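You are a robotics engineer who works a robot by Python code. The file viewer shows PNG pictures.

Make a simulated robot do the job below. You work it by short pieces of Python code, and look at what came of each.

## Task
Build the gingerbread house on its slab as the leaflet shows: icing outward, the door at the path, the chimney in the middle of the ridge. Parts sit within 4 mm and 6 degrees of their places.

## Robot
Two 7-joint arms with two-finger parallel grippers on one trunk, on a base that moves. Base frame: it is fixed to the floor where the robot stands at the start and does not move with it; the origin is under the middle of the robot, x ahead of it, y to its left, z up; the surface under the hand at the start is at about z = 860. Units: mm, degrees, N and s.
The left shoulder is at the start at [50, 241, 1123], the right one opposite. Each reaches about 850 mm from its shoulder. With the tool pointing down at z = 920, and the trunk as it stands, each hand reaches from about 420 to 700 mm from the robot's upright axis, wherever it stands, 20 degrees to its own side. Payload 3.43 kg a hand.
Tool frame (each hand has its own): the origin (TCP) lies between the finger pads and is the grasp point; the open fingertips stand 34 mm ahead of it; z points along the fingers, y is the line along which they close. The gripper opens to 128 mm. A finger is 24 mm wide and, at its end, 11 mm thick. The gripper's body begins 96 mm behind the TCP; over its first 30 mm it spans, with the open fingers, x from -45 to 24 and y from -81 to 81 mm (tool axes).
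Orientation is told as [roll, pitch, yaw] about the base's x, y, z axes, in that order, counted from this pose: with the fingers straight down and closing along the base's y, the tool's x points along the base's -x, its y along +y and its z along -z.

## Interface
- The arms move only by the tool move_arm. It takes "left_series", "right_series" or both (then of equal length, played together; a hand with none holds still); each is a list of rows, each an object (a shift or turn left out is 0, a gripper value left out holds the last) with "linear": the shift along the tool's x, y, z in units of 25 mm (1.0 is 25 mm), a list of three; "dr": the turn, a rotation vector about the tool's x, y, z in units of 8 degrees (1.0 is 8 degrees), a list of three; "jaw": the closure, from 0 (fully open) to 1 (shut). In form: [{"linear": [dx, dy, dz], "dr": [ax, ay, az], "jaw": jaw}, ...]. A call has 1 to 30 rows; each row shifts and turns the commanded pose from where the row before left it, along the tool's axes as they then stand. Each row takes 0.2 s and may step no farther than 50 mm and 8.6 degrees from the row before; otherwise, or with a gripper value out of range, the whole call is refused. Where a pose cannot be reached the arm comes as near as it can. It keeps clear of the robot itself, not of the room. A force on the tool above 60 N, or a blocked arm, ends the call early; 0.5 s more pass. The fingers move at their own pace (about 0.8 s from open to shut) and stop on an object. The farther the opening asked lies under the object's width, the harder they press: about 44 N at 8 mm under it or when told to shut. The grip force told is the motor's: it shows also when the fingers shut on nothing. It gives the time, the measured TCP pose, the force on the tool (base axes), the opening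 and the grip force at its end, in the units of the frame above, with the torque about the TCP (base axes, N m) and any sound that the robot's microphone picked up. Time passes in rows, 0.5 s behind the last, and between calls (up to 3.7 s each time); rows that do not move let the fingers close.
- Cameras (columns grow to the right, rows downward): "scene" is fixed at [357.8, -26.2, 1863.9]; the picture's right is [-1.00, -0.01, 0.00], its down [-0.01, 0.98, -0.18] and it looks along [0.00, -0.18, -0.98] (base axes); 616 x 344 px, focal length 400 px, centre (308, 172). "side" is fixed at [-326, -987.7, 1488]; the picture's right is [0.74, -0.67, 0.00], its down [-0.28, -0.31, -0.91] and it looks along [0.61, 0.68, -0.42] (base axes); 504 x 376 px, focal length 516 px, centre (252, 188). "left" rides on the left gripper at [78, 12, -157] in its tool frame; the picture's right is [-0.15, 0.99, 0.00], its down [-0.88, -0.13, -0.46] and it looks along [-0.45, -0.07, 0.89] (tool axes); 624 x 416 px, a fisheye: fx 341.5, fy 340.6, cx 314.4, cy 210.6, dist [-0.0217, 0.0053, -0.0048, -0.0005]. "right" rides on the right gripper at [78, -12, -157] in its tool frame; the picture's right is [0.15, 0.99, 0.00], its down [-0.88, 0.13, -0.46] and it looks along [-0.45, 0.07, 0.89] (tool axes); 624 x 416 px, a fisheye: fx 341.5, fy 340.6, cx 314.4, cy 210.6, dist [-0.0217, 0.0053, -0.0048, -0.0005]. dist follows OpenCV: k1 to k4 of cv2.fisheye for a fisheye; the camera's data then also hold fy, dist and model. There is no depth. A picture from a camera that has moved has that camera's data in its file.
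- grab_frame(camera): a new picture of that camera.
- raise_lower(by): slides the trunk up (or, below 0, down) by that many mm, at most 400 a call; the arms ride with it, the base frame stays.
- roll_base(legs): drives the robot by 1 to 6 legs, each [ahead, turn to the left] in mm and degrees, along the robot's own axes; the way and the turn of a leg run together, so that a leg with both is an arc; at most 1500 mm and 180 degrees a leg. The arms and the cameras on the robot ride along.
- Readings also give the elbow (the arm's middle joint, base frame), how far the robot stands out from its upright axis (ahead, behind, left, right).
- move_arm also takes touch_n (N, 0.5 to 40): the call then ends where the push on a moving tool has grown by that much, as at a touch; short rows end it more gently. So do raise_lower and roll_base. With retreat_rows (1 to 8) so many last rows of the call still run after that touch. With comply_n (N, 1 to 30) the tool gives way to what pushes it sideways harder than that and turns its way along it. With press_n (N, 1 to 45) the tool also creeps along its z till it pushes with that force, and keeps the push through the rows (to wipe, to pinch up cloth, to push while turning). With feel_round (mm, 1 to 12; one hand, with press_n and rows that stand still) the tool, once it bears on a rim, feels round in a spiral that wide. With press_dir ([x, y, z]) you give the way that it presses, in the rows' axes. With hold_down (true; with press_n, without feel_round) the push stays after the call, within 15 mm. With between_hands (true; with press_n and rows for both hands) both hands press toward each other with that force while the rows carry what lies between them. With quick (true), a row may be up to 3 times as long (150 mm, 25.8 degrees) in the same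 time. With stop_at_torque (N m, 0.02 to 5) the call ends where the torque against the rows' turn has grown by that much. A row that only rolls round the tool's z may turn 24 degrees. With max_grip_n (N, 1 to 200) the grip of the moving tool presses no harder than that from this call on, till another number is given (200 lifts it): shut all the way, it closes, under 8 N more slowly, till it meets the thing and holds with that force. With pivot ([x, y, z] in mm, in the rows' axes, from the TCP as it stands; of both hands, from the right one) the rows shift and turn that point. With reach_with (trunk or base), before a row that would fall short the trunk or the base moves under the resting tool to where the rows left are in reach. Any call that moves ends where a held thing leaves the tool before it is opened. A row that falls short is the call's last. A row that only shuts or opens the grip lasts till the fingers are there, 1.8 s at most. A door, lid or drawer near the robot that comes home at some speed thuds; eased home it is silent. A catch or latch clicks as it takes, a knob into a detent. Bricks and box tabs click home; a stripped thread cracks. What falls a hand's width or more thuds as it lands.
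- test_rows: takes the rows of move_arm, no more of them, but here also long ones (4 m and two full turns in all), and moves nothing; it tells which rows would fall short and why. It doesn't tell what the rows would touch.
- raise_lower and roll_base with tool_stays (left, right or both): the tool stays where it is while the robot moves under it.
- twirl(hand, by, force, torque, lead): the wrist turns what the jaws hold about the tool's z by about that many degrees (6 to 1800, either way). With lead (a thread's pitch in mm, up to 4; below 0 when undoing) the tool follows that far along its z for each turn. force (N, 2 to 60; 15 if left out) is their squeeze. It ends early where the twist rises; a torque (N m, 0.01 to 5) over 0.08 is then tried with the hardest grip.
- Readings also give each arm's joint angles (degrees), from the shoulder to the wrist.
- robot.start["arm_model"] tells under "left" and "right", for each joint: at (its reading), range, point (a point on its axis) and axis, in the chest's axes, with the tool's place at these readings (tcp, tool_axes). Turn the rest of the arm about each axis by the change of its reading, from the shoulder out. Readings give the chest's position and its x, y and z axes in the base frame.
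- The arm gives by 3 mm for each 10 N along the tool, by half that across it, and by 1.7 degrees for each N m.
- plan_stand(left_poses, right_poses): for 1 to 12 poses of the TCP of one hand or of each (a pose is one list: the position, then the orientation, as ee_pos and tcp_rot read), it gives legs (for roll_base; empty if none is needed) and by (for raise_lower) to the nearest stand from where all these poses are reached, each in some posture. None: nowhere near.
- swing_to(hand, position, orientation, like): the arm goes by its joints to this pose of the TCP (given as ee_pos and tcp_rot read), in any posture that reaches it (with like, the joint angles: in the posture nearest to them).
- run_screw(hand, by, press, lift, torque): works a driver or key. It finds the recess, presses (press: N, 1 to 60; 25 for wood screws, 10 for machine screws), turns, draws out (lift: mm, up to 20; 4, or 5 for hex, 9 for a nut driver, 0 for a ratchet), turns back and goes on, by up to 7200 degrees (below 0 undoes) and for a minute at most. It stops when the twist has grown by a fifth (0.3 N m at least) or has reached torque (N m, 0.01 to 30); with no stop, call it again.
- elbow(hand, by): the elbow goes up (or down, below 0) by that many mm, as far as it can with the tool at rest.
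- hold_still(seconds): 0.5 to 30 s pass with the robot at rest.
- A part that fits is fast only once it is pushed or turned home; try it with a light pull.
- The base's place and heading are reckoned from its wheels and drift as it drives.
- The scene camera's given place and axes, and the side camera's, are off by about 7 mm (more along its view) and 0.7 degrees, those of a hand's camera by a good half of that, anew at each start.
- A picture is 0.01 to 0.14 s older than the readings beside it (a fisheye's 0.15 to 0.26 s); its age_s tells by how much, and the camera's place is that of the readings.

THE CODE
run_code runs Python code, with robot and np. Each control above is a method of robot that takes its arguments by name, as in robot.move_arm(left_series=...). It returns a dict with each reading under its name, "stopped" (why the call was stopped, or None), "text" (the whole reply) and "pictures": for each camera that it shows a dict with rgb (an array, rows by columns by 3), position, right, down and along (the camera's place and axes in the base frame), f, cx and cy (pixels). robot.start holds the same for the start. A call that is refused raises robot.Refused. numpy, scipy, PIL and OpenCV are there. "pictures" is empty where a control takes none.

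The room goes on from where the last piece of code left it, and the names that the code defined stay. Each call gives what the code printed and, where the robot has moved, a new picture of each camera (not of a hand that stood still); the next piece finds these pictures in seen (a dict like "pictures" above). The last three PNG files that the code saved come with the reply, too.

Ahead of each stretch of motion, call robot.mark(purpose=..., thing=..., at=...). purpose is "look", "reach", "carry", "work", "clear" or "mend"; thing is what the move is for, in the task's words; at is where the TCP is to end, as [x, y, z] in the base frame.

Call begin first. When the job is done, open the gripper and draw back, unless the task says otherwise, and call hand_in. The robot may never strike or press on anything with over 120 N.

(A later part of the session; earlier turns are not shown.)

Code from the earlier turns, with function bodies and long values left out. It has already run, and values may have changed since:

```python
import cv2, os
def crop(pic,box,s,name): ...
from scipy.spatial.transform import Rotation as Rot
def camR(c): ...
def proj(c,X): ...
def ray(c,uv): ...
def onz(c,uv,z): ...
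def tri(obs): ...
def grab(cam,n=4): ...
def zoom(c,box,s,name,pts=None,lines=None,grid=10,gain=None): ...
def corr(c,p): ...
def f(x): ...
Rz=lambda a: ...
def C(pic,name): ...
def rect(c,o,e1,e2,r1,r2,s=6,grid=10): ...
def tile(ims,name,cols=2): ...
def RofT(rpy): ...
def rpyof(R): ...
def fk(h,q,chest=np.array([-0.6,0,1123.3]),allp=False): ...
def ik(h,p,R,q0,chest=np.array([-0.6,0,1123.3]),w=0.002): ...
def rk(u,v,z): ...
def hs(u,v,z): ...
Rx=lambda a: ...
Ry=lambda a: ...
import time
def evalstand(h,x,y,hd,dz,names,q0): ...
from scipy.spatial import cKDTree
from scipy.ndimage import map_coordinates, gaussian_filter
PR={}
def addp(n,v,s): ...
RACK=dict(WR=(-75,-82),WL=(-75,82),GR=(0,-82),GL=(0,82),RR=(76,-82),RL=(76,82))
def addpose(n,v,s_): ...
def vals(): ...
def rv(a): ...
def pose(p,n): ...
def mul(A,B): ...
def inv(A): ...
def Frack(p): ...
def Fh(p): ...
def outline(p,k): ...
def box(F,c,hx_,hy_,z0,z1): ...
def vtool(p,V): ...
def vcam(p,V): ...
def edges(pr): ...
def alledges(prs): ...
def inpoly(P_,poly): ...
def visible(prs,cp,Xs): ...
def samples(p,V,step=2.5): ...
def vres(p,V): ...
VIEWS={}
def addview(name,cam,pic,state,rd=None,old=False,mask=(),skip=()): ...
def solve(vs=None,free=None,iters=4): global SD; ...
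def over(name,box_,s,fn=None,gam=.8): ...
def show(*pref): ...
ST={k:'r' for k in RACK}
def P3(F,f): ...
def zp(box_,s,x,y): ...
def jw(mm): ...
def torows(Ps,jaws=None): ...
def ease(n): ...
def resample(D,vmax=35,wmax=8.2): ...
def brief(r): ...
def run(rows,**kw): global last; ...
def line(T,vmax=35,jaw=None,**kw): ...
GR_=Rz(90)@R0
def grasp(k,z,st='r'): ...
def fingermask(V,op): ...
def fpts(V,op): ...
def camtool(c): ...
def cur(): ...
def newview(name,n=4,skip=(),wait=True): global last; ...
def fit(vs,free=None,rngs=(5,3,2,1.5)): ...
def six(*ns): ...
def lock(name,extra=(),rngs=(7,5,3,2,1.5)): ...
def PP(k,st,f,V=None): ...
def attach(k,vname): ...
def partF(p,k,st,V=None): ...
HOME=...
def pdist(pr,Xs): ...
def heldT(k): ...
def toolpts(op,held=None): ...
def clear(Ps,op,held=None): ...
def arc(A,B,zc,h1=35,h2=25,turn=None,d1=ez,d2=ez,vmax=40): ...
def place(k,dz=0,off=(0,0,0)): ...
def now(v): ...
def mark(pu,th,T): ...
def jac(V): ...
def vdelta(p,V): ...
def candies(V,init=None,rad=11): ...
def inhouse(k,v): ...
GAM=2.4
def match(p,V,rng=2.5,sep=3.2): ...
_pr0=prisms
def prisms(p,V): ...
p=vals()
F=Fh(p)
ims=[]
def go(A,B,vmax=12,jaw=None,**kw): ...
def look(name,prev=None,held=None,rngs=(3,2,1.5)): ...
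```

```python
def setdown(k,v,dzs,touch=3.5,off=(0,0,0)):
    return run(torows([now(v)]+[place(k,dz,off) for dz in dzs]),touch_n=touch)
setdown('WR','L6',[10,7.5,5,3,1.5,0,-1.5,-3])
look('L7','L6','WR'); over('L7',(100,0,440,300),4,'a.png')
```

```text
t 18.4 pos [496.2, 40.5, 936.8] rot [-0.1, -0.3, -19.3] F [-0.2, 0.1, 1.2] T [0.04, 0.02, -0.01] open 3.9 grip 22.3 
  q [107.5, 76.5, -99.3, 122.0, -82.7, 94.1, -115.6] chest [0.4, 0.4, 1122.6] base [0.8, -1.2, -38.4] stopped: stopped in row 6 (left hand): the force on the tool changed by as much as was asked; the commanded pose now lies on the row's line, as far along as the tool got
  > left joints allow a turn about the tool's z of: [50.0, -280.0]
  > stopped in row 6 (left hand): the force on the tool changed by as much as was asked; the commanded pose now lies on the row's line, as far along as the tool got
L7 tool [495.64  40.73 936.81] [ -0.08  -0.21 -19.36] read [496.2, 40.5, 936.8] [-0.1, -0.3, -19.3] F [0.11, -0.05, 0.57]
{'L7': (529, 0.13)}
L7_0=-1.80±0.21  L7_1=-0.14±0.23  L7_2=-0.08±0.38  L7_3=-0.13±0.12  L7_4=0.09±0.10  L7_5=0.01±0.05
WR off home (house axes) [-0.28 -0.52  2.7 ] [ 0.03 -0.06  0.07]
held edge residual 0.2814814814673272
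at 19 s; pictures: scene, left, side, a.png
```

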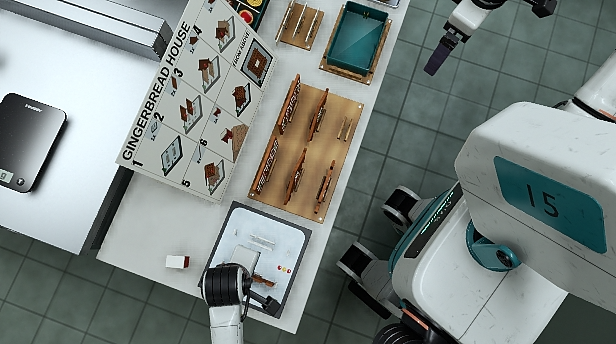

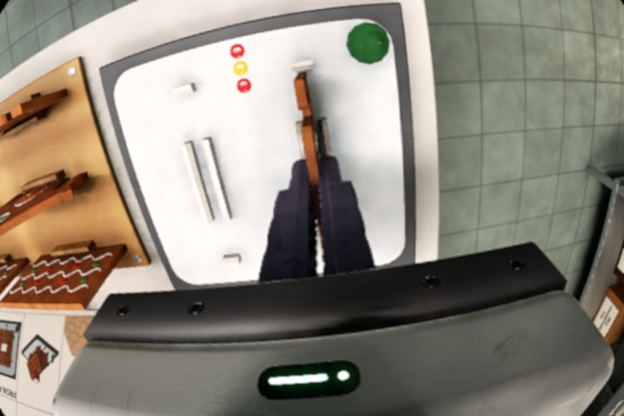

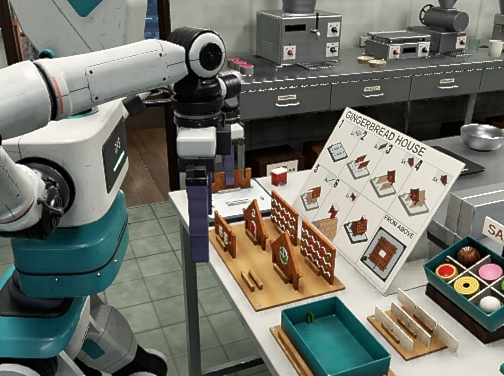

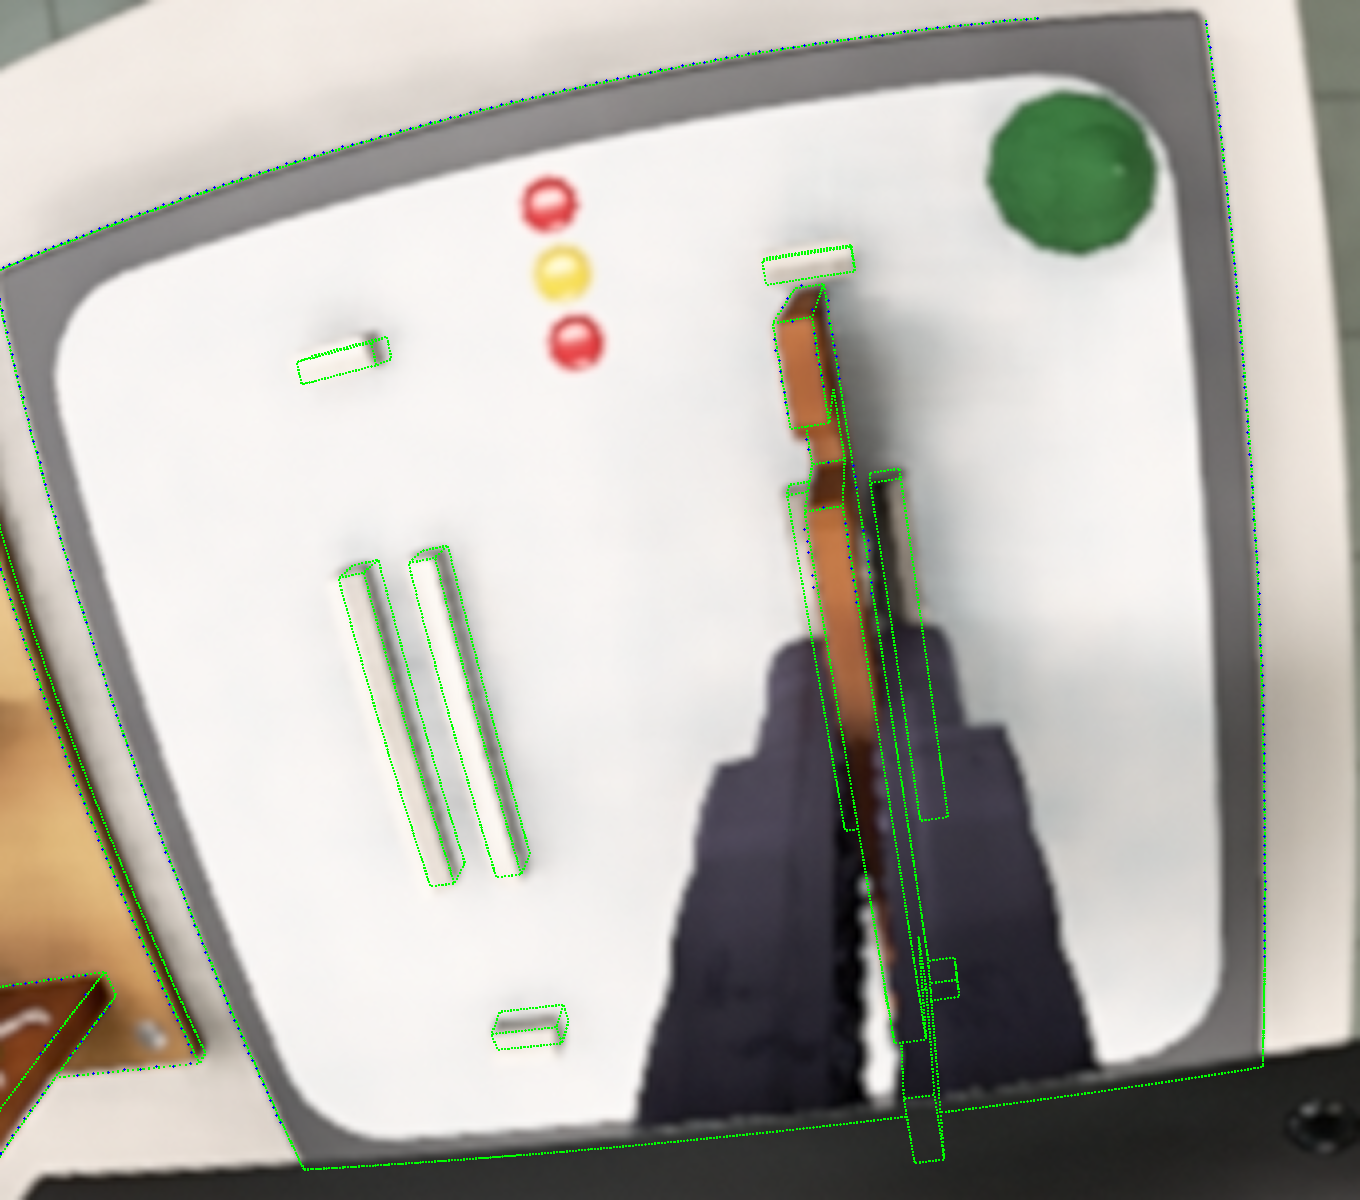

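```python
def release(k,v):
    p=vals(); T=mul(inv(mul(Fh(p),HOME[k](p))),partF(p,k,'t',VIEWS[v]))
    addpose(k+'h',[*T[0],*Rot.from_matrix(T[1]).as_rotvec(degrees=True)],[2,2,2,1,3,2]); ST[k]='h'
mark('clear','side wall',place('WR',50))
run([dict(jaw=jw(36))]); release('WR','L7')
V=look('L8','L7'); fit(['L8'],six('WRh'),(2.5,1.5)); match(vals(),V,1.1,2.); solve(['L8'],six('WRh'),2); inhouse('WR','L8')
over('L8',(220,30,420,290),5,'a.png')
zoom(grab('side'),(190,150,300,230),10,'b.png',grid=0)
```

```text
t 19.6 pos [496.2, 40.5, 936.8] rot [-0.1, -0.3, -19.3] F [0.1, 0.8, 0.1] T [0.0, 0.0, 0.0] open 36.0 grip 0.0 
  q [107.5, 76.5, -99.3, 122.0, -82.7, 94.1, -115.6] chest [0.4, 0.4, 1122.6] base [0.8, -1.2, -38.4] stopped: None
  > left_mean force: [-0.05, 0.18, 0.09]
  > right_mean force: [0.1, -0.19, -0.16]
  > left joints allow a turn about the tool's z of: [50.0, -280.0]
L8 tool [495.64  40.73 936.81] [ -0.08  -0.21 -19.37] read [496.2, 40.5, 936.8] [-0.1, -0.3, -19.3] F [0.11, 0.35, 0.26]
{'L8': (508, 0.27)}
L8_0=-2.18±0.09  L8_1=-0.59±0.08  L8_2=0.53±0.25  L8_3=0.08±0.07  L8_4=-0.02±0.08  L8_5=0.09±0.03
{'L8': (512, 0.25)}
WR off home (house axes) [-0.57 -0.59  2.81] [-0.21  0.23  0.1 ]
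at 20 s; pictures: scene, left, side, a.png, b.png
```

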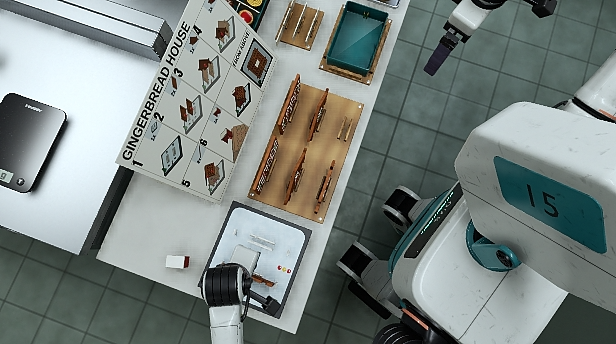

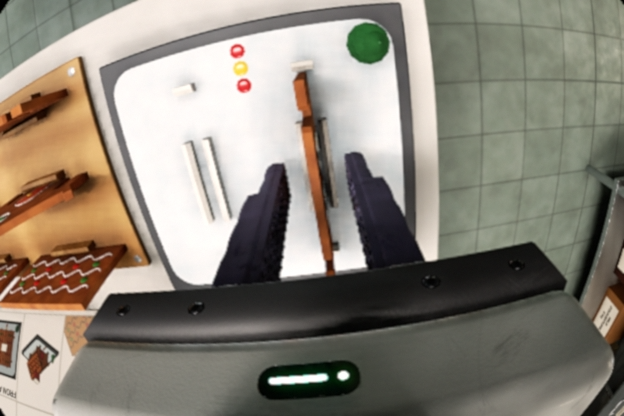

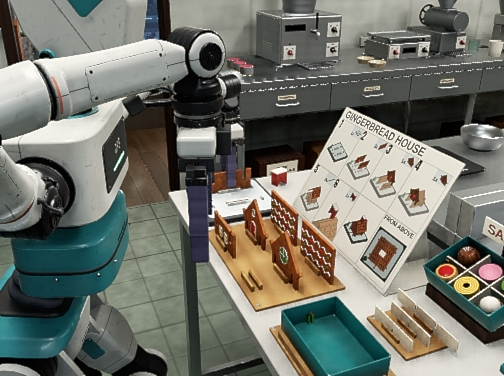

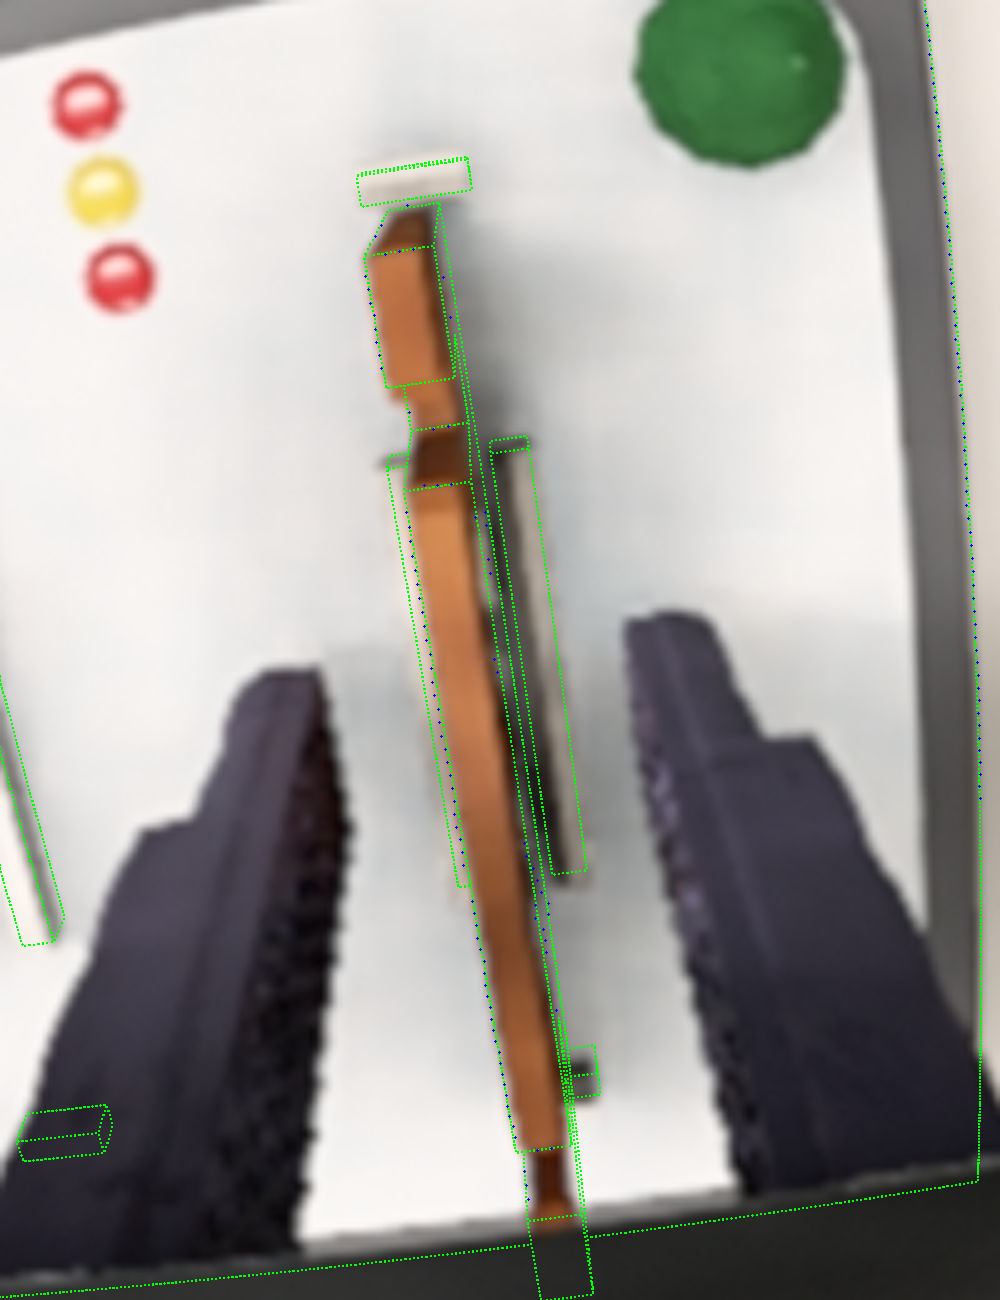

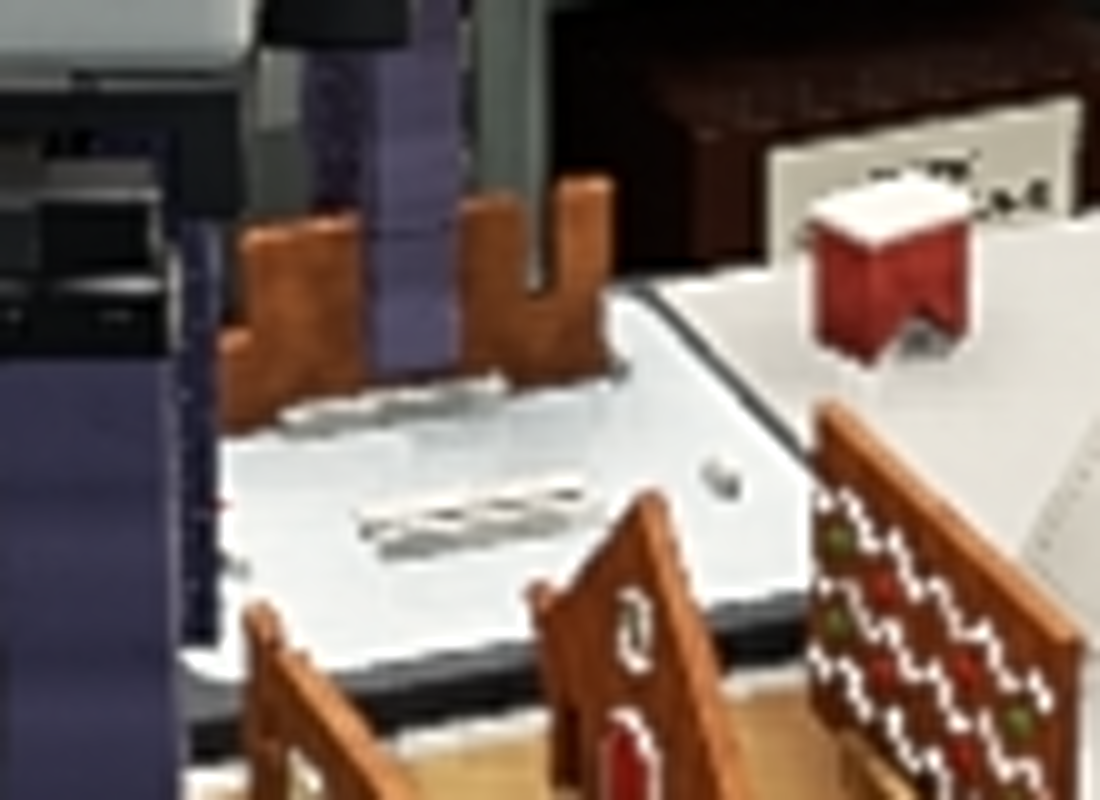

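```python
last=robot.hold_still(seconds=1.0); c9=grab('left',4)
def prof(pic,row,x0=285,x1=330): return pic['rgb'][row-1:row+2,x0:x1].mean(0)
for nm,pic in [(v,VIEWS[v]['pic']) for v in ('L3','L4','L7','L8')]+[('now',c9)]:
    print(nm,np.round(prof(pic,92,290,316)[:,0]).astype(int))
ims=[]
for pic in [VIEWS[v]['pic'] for v in ('L3','L4','L7','L8')]+[c9]:
    ims.append(crop(pic,(285,60,345,280),5,'t.png'))
os.remove('t.png'); tile(ims,'a.png',5)
```

```text
L3 [132 132 136 150 166 176 179 179 179 178 177 176 176 175 174 174 172 161 134 111 117 141 157 160 160 160]
L4 [146 144 143 145 154 168 181 187 188 187 186 185 184 182 170 140 107  94 108 138 165 172 172 172 173 174]
L7 [219 218 220 223 218 191 165 162 165 165 163 162 160 158 145 112  74  57  60  71  82  86  87  89  92  96]
L8 [214 214 216 215 205 186 172 172 173 172 170 169 167 164 152 122  88  72  74  88 104 108 109 111 113 116]
now [221 221 222 221 211 191 178 178 179 178 176 174 172 169 156 126  92  77  78  91 107 112 113 115 117 120]
at 21 s; pictures: scene, side, a.png
```

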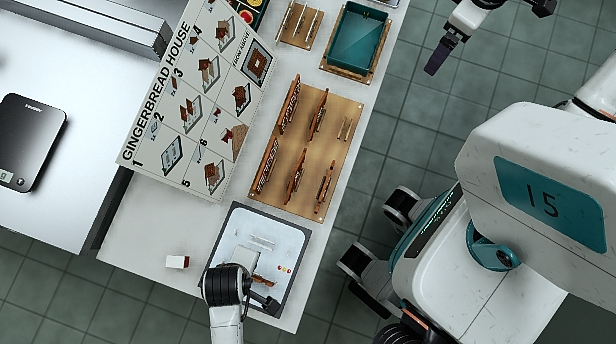

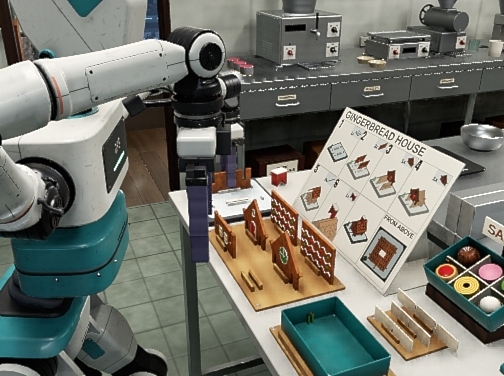

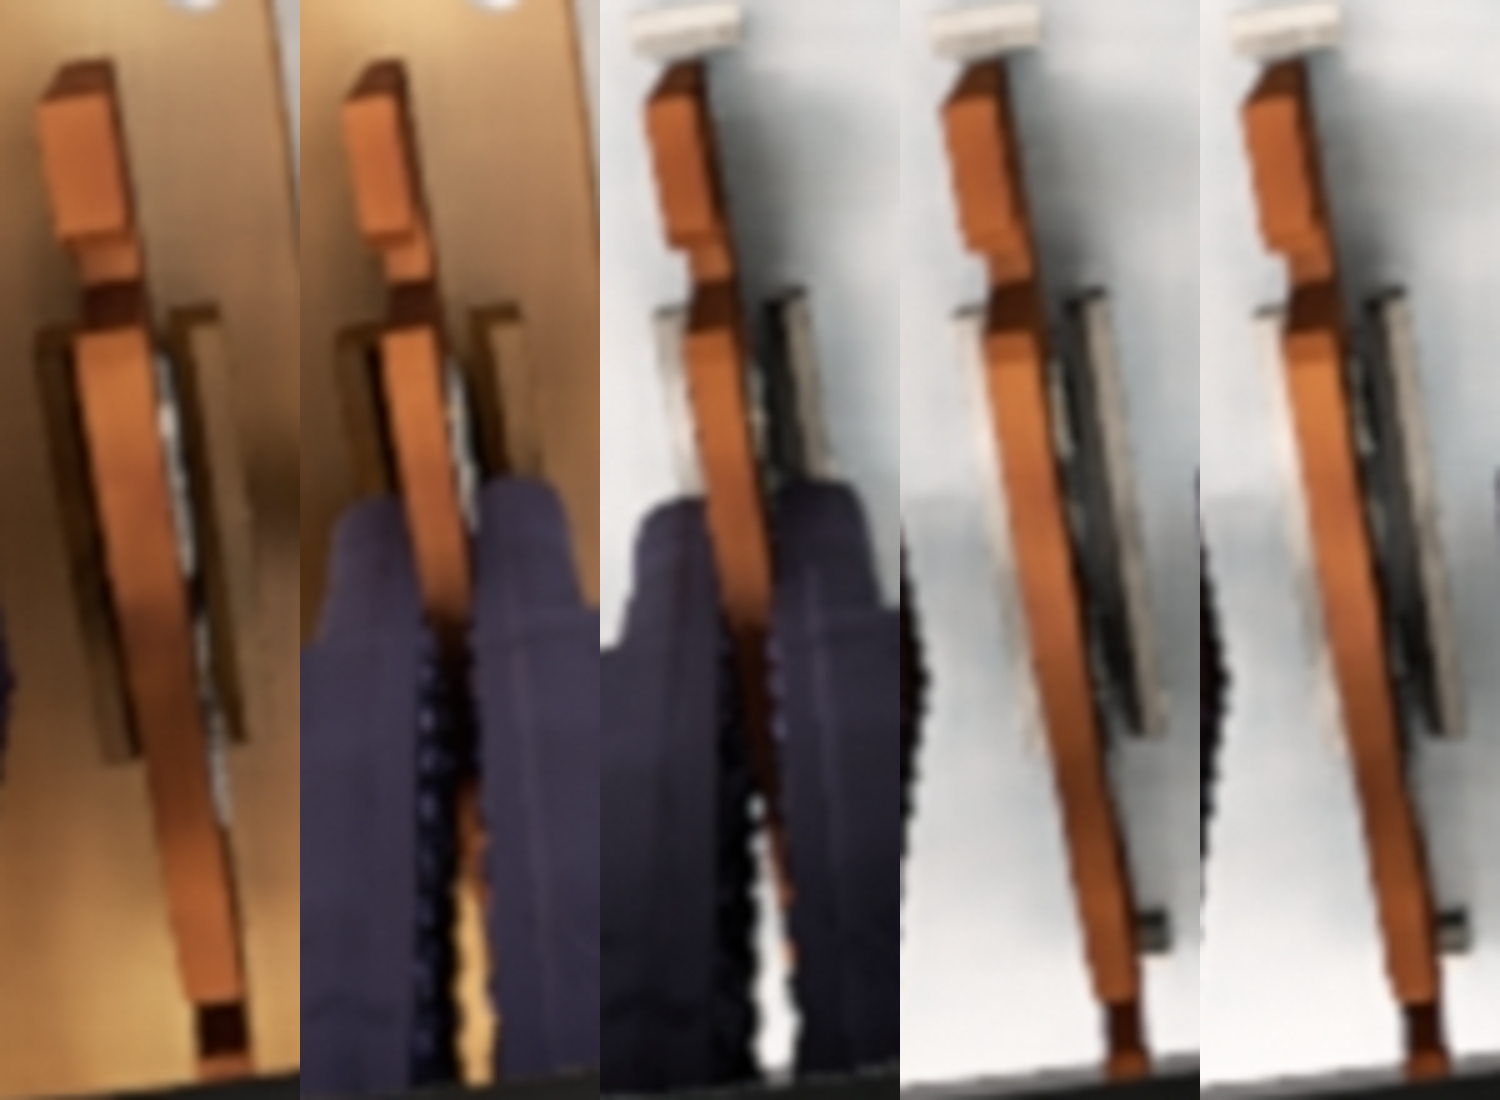

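```python
def prisms(p,V):
    out=_pr0(p,V)
    for k,st in V['state'].items():
        if st and st!='r': out[k]=out[k][:2]+(p['th'+k],)
    return out
for k in RACK:
    if k!='WR': addp('th'+k,6.65,.7)
lock('L8',rngs=(2,1.5)); match(vals(),VIEWS['L8'],1.1,2.); solve(['L8'],six('WRh')+['thWR'],2); inhouse('WR','L8'); show('thWR')
def nom(T,v):
    p=vals(); x=VIEWS[v]['J']@[p[f'dq{i}'] for i in range(7)]; return T[0]-x[:3],rv(x[3:]).T@T[1]
Ps=arc(nom(now('L8'),'L8'),nom(grasp('WL',58+40),'L3'),1045,h1=55,h2=20); clear(Ps,36); rows=torows(Ps)
tr=robot.test_rows(left_series=rows)['text']; print(tr)
if tr.startswith('every'):
    mark('reach','side wall',grasp('WL',58)); run(rows)
    look('L9'); over('L9',(30,0,450,300),3.5,'a.png')
```

```text
{'L8': (588, 0.18)}
L8_0=-1.78±0.10  L8_1=0.11±0.08  L8_2=-0.49±0.28  L8_3=-0.26±0.07  L8_4=0.11±0.09  L8_5=0.00±0.03
WR off home (house axes) [ 0.03 -0.45  1.4 ] [ 0.03 -0.18  0.11]
thWR=5.19±0.12
WR:15 WR:15 WR:15 WR:45 WR:60 WR:67 WR:78 WR:93 GL:97 GL:84 GL:70 GL:57 GL:47 GL:41 GL:43 WL:21 WL:14
every row is in reach
t 24.7 pos [321.4, -168.8, 964.3] rot [0.3, -0.3, 71.8] F [1.0, -0.3, -0.8] T [0.0, -0.01, 0.02] open 36.0 grip 0.1 
  q [117.7, 25.6, -104.4, 114.6, -67.3, 78.9, 13.5] chest [0.3, 0.3, 1122.5] base [0.8, -1.2, -38.4] stopped: None
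  > left joints allow a turn about the tool's z of: [190.0, -200.0]
L9 tool [ 323.37 -169.79  965.1 ] [ 0.35 -0.28 71.65] read [321.8, -168.7, 964.6] [0.3, -0.3, 71.8] F [0.38, 0.25, -0.02]
{'L9': (120, 0.32)}
L9_0=5.06±0.18  L9_1=-1.80±0.22  L9_2=2.44±0.38  L9_3=-0.87±0.11  L9_4=0.26±0.23  L9_5=0.28±0.10
at 25 s; pictures: scene, left, side, a.png
```

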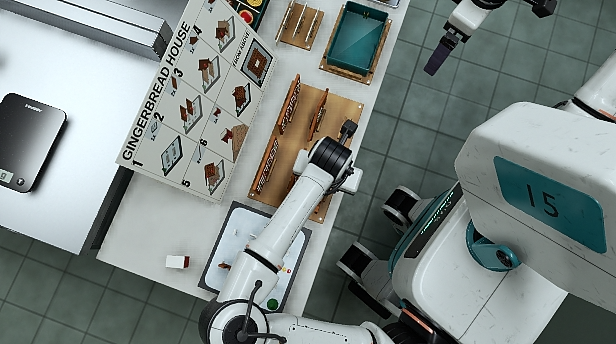

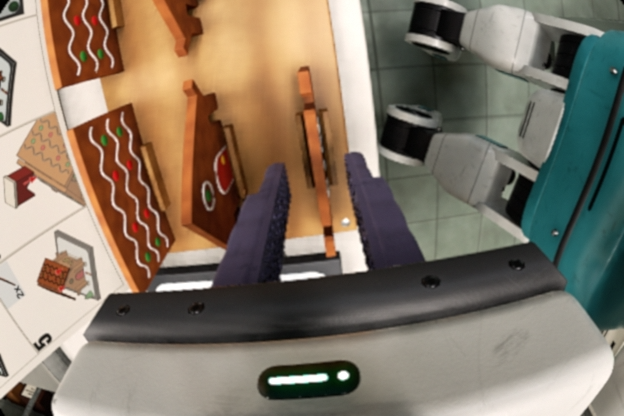

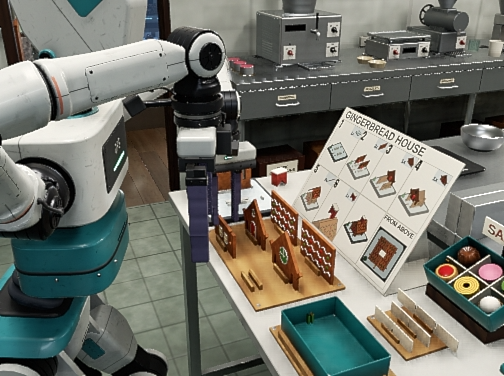

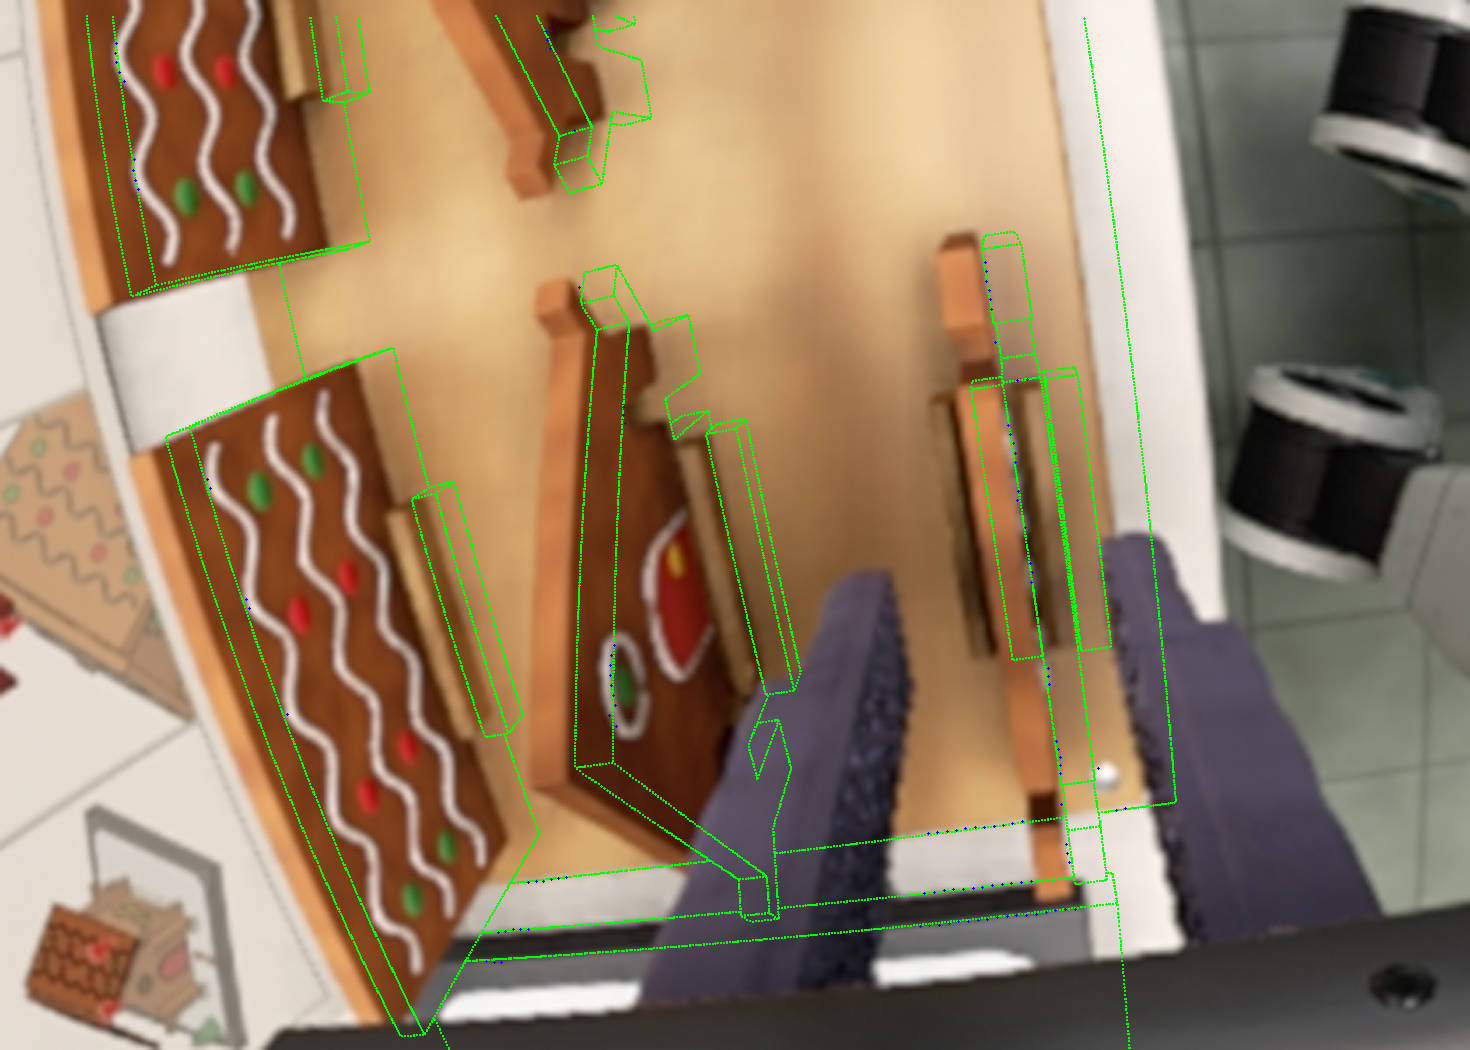

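```python
def coarse(name,R=6):
    V=VIEWS[name]
    for k in six(name): PR[k][0]=0.
    p=vals(); I,S,uv,n,N=samples(p,V,3); A,B,_=alledges(prisms(p,V)); c=vcam(p,V)
    ok=np.array([k[0] not in 'xce' and V['state'].get(k)!='t' for k in N])&~V['mask'][np.round(uv[:,1]).astype(int),np.round(uv[:,0]).astype(int)]
    Xs=(A[I]+(B-A)[I]*S[:,None])[ok]; n=n[ok]
    gx=[gaussian_filter(a,.8,order=(0,1)) for a in V['sm']]; gy=[gaussian_filter(a,.8,order=(1,0)) for a in V['sm']]; best=(-1,None)
    for dx in np.arange(-R,R+.1,1):
        for dy in np.arange(-R,R+.1,1):
            for dz in (-2,0,2):
                q=proj(c,Xs-[dx,dy,dz]); co=[q[:,1],q[:,0]]
                g=np.sqrt(sum((map_coordinates(a,co,order=1)*n[:,0]+map_coordinates(b,co,order=1)*n[:,1])**2 for a,b in zip(gx,gy)))
                sc=np.minimum(g,20).mean()
                if sc>best[0]: best=(sc,(dx,dy,dz))
    for i in range(3): PR[f'{name}_{i}'][0]=float(best[1][i])
def look(name,held=None,new=True):
    V=newview(name) if new else VIEWS[name]
    coarse(name); lock(name,rngs=(2,1.5,1.5))
    if held:
        match(vals(),V,1.1,2.0); inhouse(held,name)
        vres(vals(),V); print('held edge residual',np.mean(abs(V['e'][V['m'][4]==held])),np.sum(V['m'][4]==held))
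    return V
look('L9',new=False); over('L9',(30,0,450,300),3.5,'a.png')
```

```text
{'L9': (582, 0.13)}
L9_0=-2.25±0.10  L9_1=0.51±0.11  L9_2=-0.62±0.17  L9_3=-0.05±0.06  L9_4=0.14±0.07  L9_5=0.07±0.04
at 25 s; pictures: a.png
```

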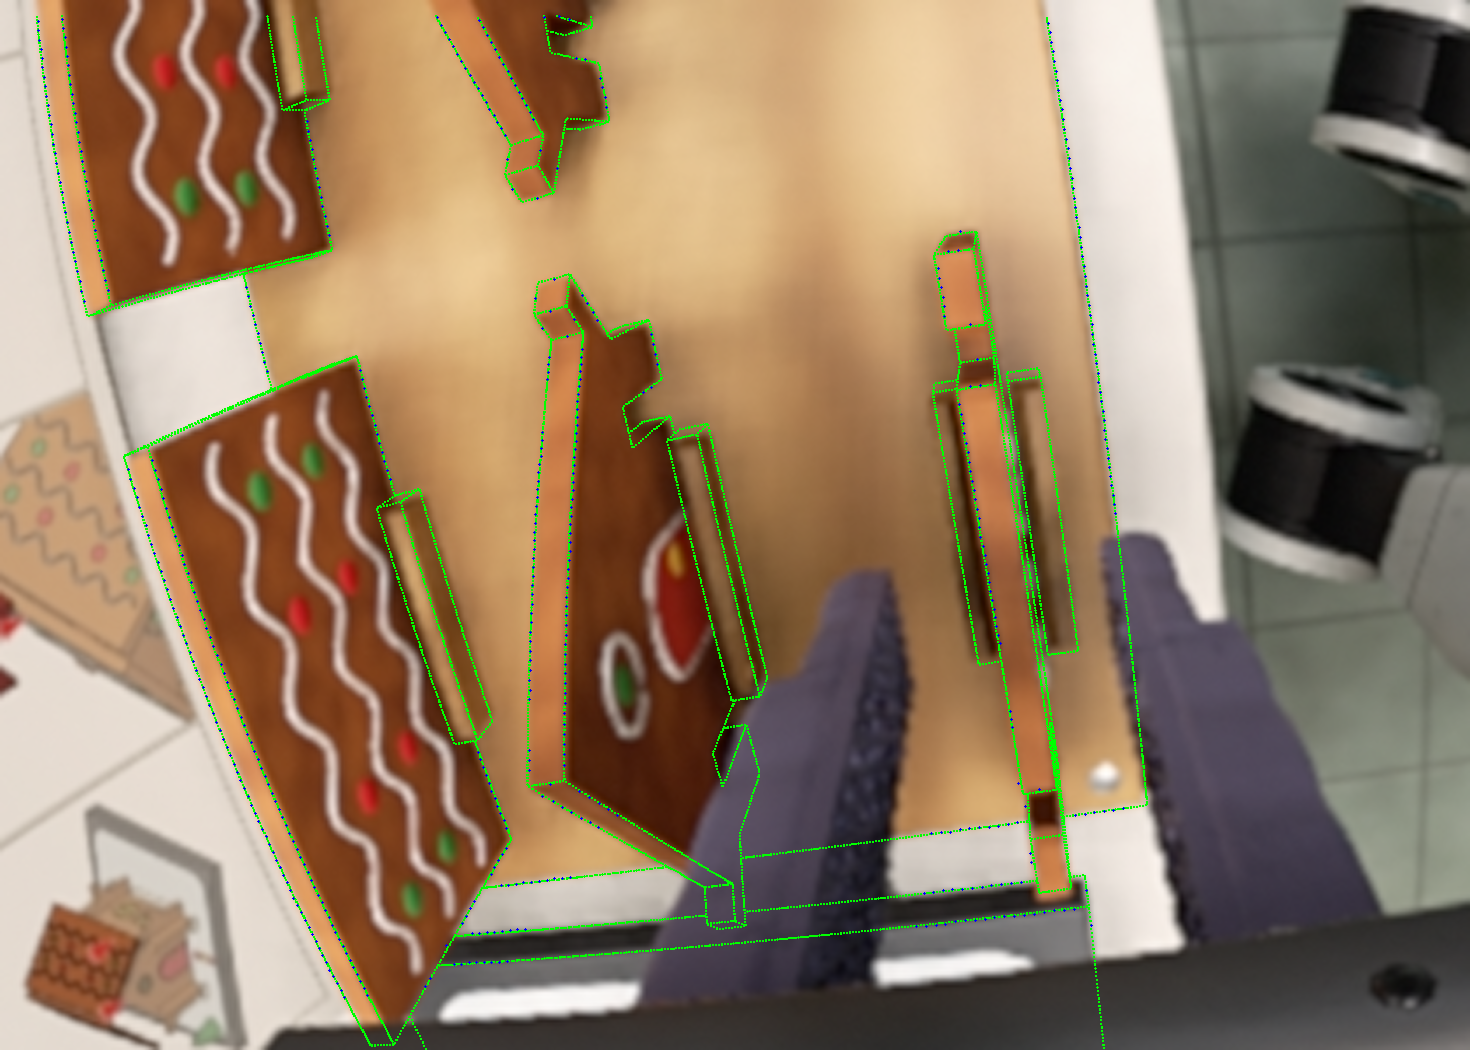

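```python
for v in VIEWS:
    if v[0]=='L' and v!='L1':
        for i in range(3): PR[f'{v}_{i}'][2]=.8; PR[f'{v}_{i+3}'][2]=.12
_av=addview
def addview(name,*a,**k):
    V=_av(name,*a,**k)
    if name+'_0' in PR:
        for i in range(3): PR[f'{name}_{i}'][2]=.8; PR[f'{name}_{i+3}'][2]=.12
    return V
VIEWS['L9']['pts']=[(PP('WL','r',lambda p:[0,p['wL'],p['wH']]),zp((30,0),3.5,1052,899),.3)]
VIEWS['L2']['pts'].append((PP('WR','r',lambda p:[0,p['wL'],p['wH']]),zp((80,30),4,1013,841),.3))
t0=time.time(); print(solve(iters=2),time.time()-t0)
show('left','r','h','t','w','g','f','W','dq')
tile([over('L9',(285,55,345,135),8),over('L9',(295,200,355,280),8),over('L2',(300,180,360,260),8)],'a.png',3)
```

```text
{'L0': (389, 0.16), 'R0': (565, 0.14), 'L1': (525, 0.14), 'R1': (191, 0.12), 'D0': (50, 0.21), 'C0': (136, 0.12), 'L2': (453, 0.11), 'L3': (485, 0.13), 'L4': (515, 0.11), 'L5': (733, 0.09), 'L6': (683, 0.1), 'L7': (669, 0.09), 'L8': (726, 0.11), 'L9': (582, 0.11)} 9.465773820877075
left0=-3.38±0.47  left1=4.88±0.59  left2=-9.31±0.95  left3=-0.09±0.08  left4=0.24±0.10  left5=0.34±0.17  right0=7.21±1.16  right1=0.17±1.26  right2=-1.82±1.33  right3=0.22±0.11  right4=0.32±0.12  right5=-0.32±0.15  rx=366.70±1.03  ry=-269.81±0.79  rz=870.45±1.22  ra=-17.95±0.15  rD=99.22±0.19  rW=164.08±0.27  hx=481.59±0.88  hy=3.45±0.88  hz=877.87±1.22  ha=-19.02±0.14  hD=104.27±0.24  hW=109.35±0.23  hT=14.93±0.43  t=6.70±0.05  wL=64.56±0.14  wH=59.43±0.26  wS=46.00±0.13  wSw=5.32±0.08  wSd=30.48±0.59  gW=58.03±0.23  gH=105.83±0.38  gS=39.72±0.14  gSw=4.47±0.10  gSd=31.32±0.45  gE=61.89±0.16  gEz=44.24±0.28  gk=8.54±0.17  gkw=7.85±0.14  fL=67.87±0.17  fH=85.61±0.31  ft=6.61±0.09  WRr_0=-74.44±0.25  WRr_1=-81.40±0.21  WRr_2=-0.02±0.10  WRr_3=-0.00±0.05  WRr_4=0.38±0.22  WRr_5=-0.10±0.08  WLr_0=-74.45±0.19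  WLr_1=81.78±0.22  WLr_2=0.06±0.10  WLr_3=0.01±0.05  WLr_4=0.24±0.15  WLr_5=0.03±0.08  ftx=11.25±0.61  fto=0.81±0.36  WRt_0=0.40±0.35  WRt_1=0.38±0.40  WRt_2=-58.48±0.48  WRt_3=-0.34±0.16  WRt_4=0.41±0.12  WRt_5=-0.09±0.22  dq0=0.18±0.12  dq1=0.28±0.13  dq2=0.00±0.11  dq3=0.13±0.15  dq4=0.17±0.11  dq5=0.03±0.12  dq6=0.35±0.18  thWR=4.86±0.06  thWL=6.65±0.70  thGR=6.65±0.70  thGL=6.65±0.70  thRR=6.65±0.70  thRL=6.65±0.70  WRh_0=0.59±0.92  WRh_1=0.41±0.52  WRh_2=0.43±0.75  WRh_3=-0.49±0.43  WRh_4=0.31±0.23  WRh_5=0.11±0.12
at 25 s; pictures: a.png
```

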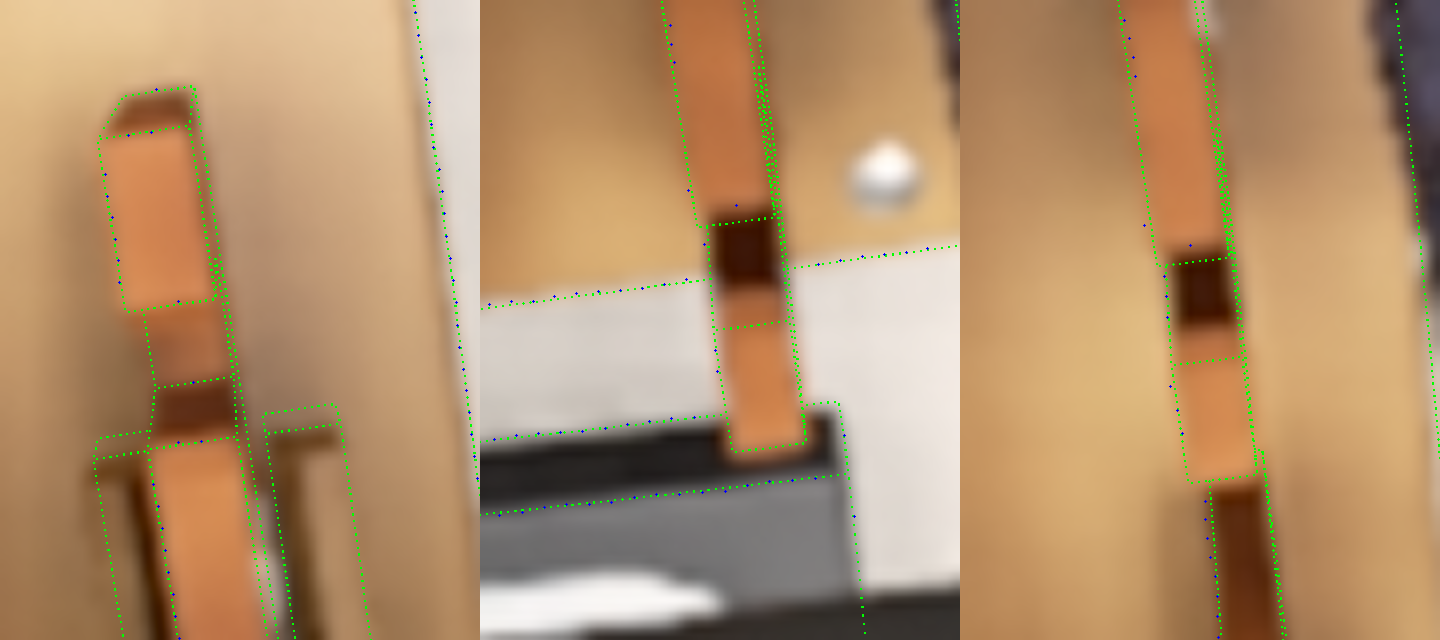

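```python
_ol=outline
addp('wc',2.2,.7); addp('wcz',3,1.5); PR['wS'][0]=45; PR['wS'][1]=45; PR['wSw'][0]=PR['wSw'][1]=4.3
def outline(p,k):
    if k[0]=='W':
        a,b=p['wS']+p['wSw'],p['wS']-p['wSw']; H=p['wH']
        h=[(p['wL'],0),(p['wL'],H),(a+p['wc'],H),(a,H-p['wcz']),(a,p['wSd']),(b,p['wSd']),(b,H-p['wcz']),(b-p['wc'],H)]
        return np.array(h+[(-a,b) for a,b in h[::-1]]),p['t']
    return _ol(p,k)
def refit(vs=None,iters=2):
    p=vals()
    for v in (vs or VIEWS):
        if v in('L0','R0','L1','R1','D0','C0'): match(p,VIEWS[v],1.5,3.2)
        else: match(p,VIEWS[v],1.3,2.4)
    print(solve(iters=iters))
refit(); show('left','r','h','t','w','g','f','W','dq')
tile([over('L9',(285,55,345,135),8),over('L9',(295,200,355,280),8),over('L8',(285,55,345,135),8)],'a.png',3)
def grasp(k,z,st='r'):
    p=vals(); F=partF(p,k,st); R=Frack(p)[1]
    return F[0]+F[1]@[0,0,z-20]+R@[-.4,0,20],R@GR_
go(now('L9'),grasp('WL',58),22,jaw=jw(20))
look('L10'); p=vals(); G=mul((np.zeros(3),GR_),mul(inv(now('L10')),partF(p,'WL','r'))); print(G[0],Rot.from_matrix(G[1]).as_rotvec(degrees=True))
over('L10',(30,0,450,300),3.5,'b.png')
```

```text
{'L0': (389, 0.14), 'R0': (547, 0.14), 'L1': (538, 0.13), 'R1': (191, 0.1), 'D0': (50, 0.24), 'C0': (137, 0.13), 'L2': (462, 0.1), 'L3': (536, 0.14), 'L4': (486, 0.1), 'L5': (684, 0.08), 'L6': (660, 0.08), 'L7': (652, 0.08), 'L8': (722, 0.08), 'L9': (597, 0.11)}
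left0=-3.29±0.47  left1=4.09±0.59  left2=-8.25±0.99  left3=-0.14±0.08  left4=0.22±0.10  left5=0.33±0.17  right0=7.16±1.16  right1=-0.10±1.26  right2=-0.68±1.35  right3=0.24±0.11  right4=0.34±0.12  right5=-0.32±0.15  rx=366.89±1.03  ry=-269.81±0.80  rz=868.99±1.24  ra=-17.94±0.15  rD=99.27±0.19  rW=164.20±0.27  hx=481.72±0.89  hy=3.64±0.88  hz=876.56±1.25  ha=-19.00±0.14  hD=104.28±0.24  hW=109.35±0.23  hT=14.93±0.43  t=6.66±0.05  wL=64.70±0.14  wH=59.93±0.26  wS=44.98±0.13  wSw=4.32±0.16  wSd=28.88±0.82  gW=57.73±0.22  gH=105.68±0.39  gS=39.80±0.15  gSw=4.43±0.12  gSd=31.21±0.42  gE=62.04±0.16  gEz=44.17±0.29  gk=8.51±0.16  gkw=7.88±0.15  fL=67.85±0.17  fH=85.63±0.31  ft=6.62±0.09  WRr_0=-74.51±0.21  WRr_1=-81.36±0.21  WRr_2=-0.00±0.10  WRr_3=-0.01±0.05  WRr_4=0.38±0.17  WRr_5=-0.05±0.08  WLr_0=-74.45±0.19  WLr_1=82.01±0.22  WLr_2=0.00±0.10  WLr_3=-0.01±0.05  WLr_4=0.25±0.15  WLr_5=0.04±0.07  ftx=11.63±0.61  fto=0.58±0.36  WRt_0=0.39±0.36  WRt_1=0.38±0.40  WRt_2=-58.32±0.48  WRt_3=-0.29±0.16  WRt_4=0.32±0.13  WRt_5=-0.15±0.22  dq0=0.16±0.12  dq1=0.27±0.13  dq2=-0.01±0.11  dq3=0.07±0.15  dq4=0.18±0.11  dq5=0.05±0.12  dq6=0.33±0.18  thWR=4.79±0.07  thWL=6.65±0.70  thGR=6.65±0.70  thGL=6.65±0.70  thRR=6.65±0.70  thRL=6.65±0.70  WRh_0=0.32±0.92  WRh_1=-0.06±0.56  WRh_2=4.22±1.55  WRh_3=-0.72±0.46  WRh_4=0.41±0.23  WRh_5=0.01±0.13  wc=2.46±0.22  wcz=2.45±0.33
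t 26.0 pos [320.7, -167.8, 924.2] rot [0.0, -0.2, 71.5] F [-0.4, 0.2, 1.5] T [-0.03, 0.05, 0.0] open 24.2 grip 0.1 
  q [113.9, 24.8, -107.5, 116.2, -73.1, 74.9, 15.4] chest [0.4, 0.4, 1122.5] base [0.8, -1.2, -38.4] stopped: None
  > left joints allow a turn about the tool's z of: [190.0, -190.0]
L10 tool [ 322.44 -169.7   924.23] [-0.12 -0.15 71.35] read [320.7, -167.8, 924.1] [0.0, -0.2, 71.4] F [-0.21, -0.06, 0.05]
{'L10': (531, 0.13)}
L10_0=-1.30±0.08  L10_1=-0.57±0.06  L10_2=0.69±0.16  L10_3=0.09±0.06  L10_4=0.07±0.06  L10_5=0.01±0.04
[ -0.78   0.11 -56.94] [-0.2   0.22  0.19]
at 26 s; pictures: scene, left, side, a.png, b.png
```

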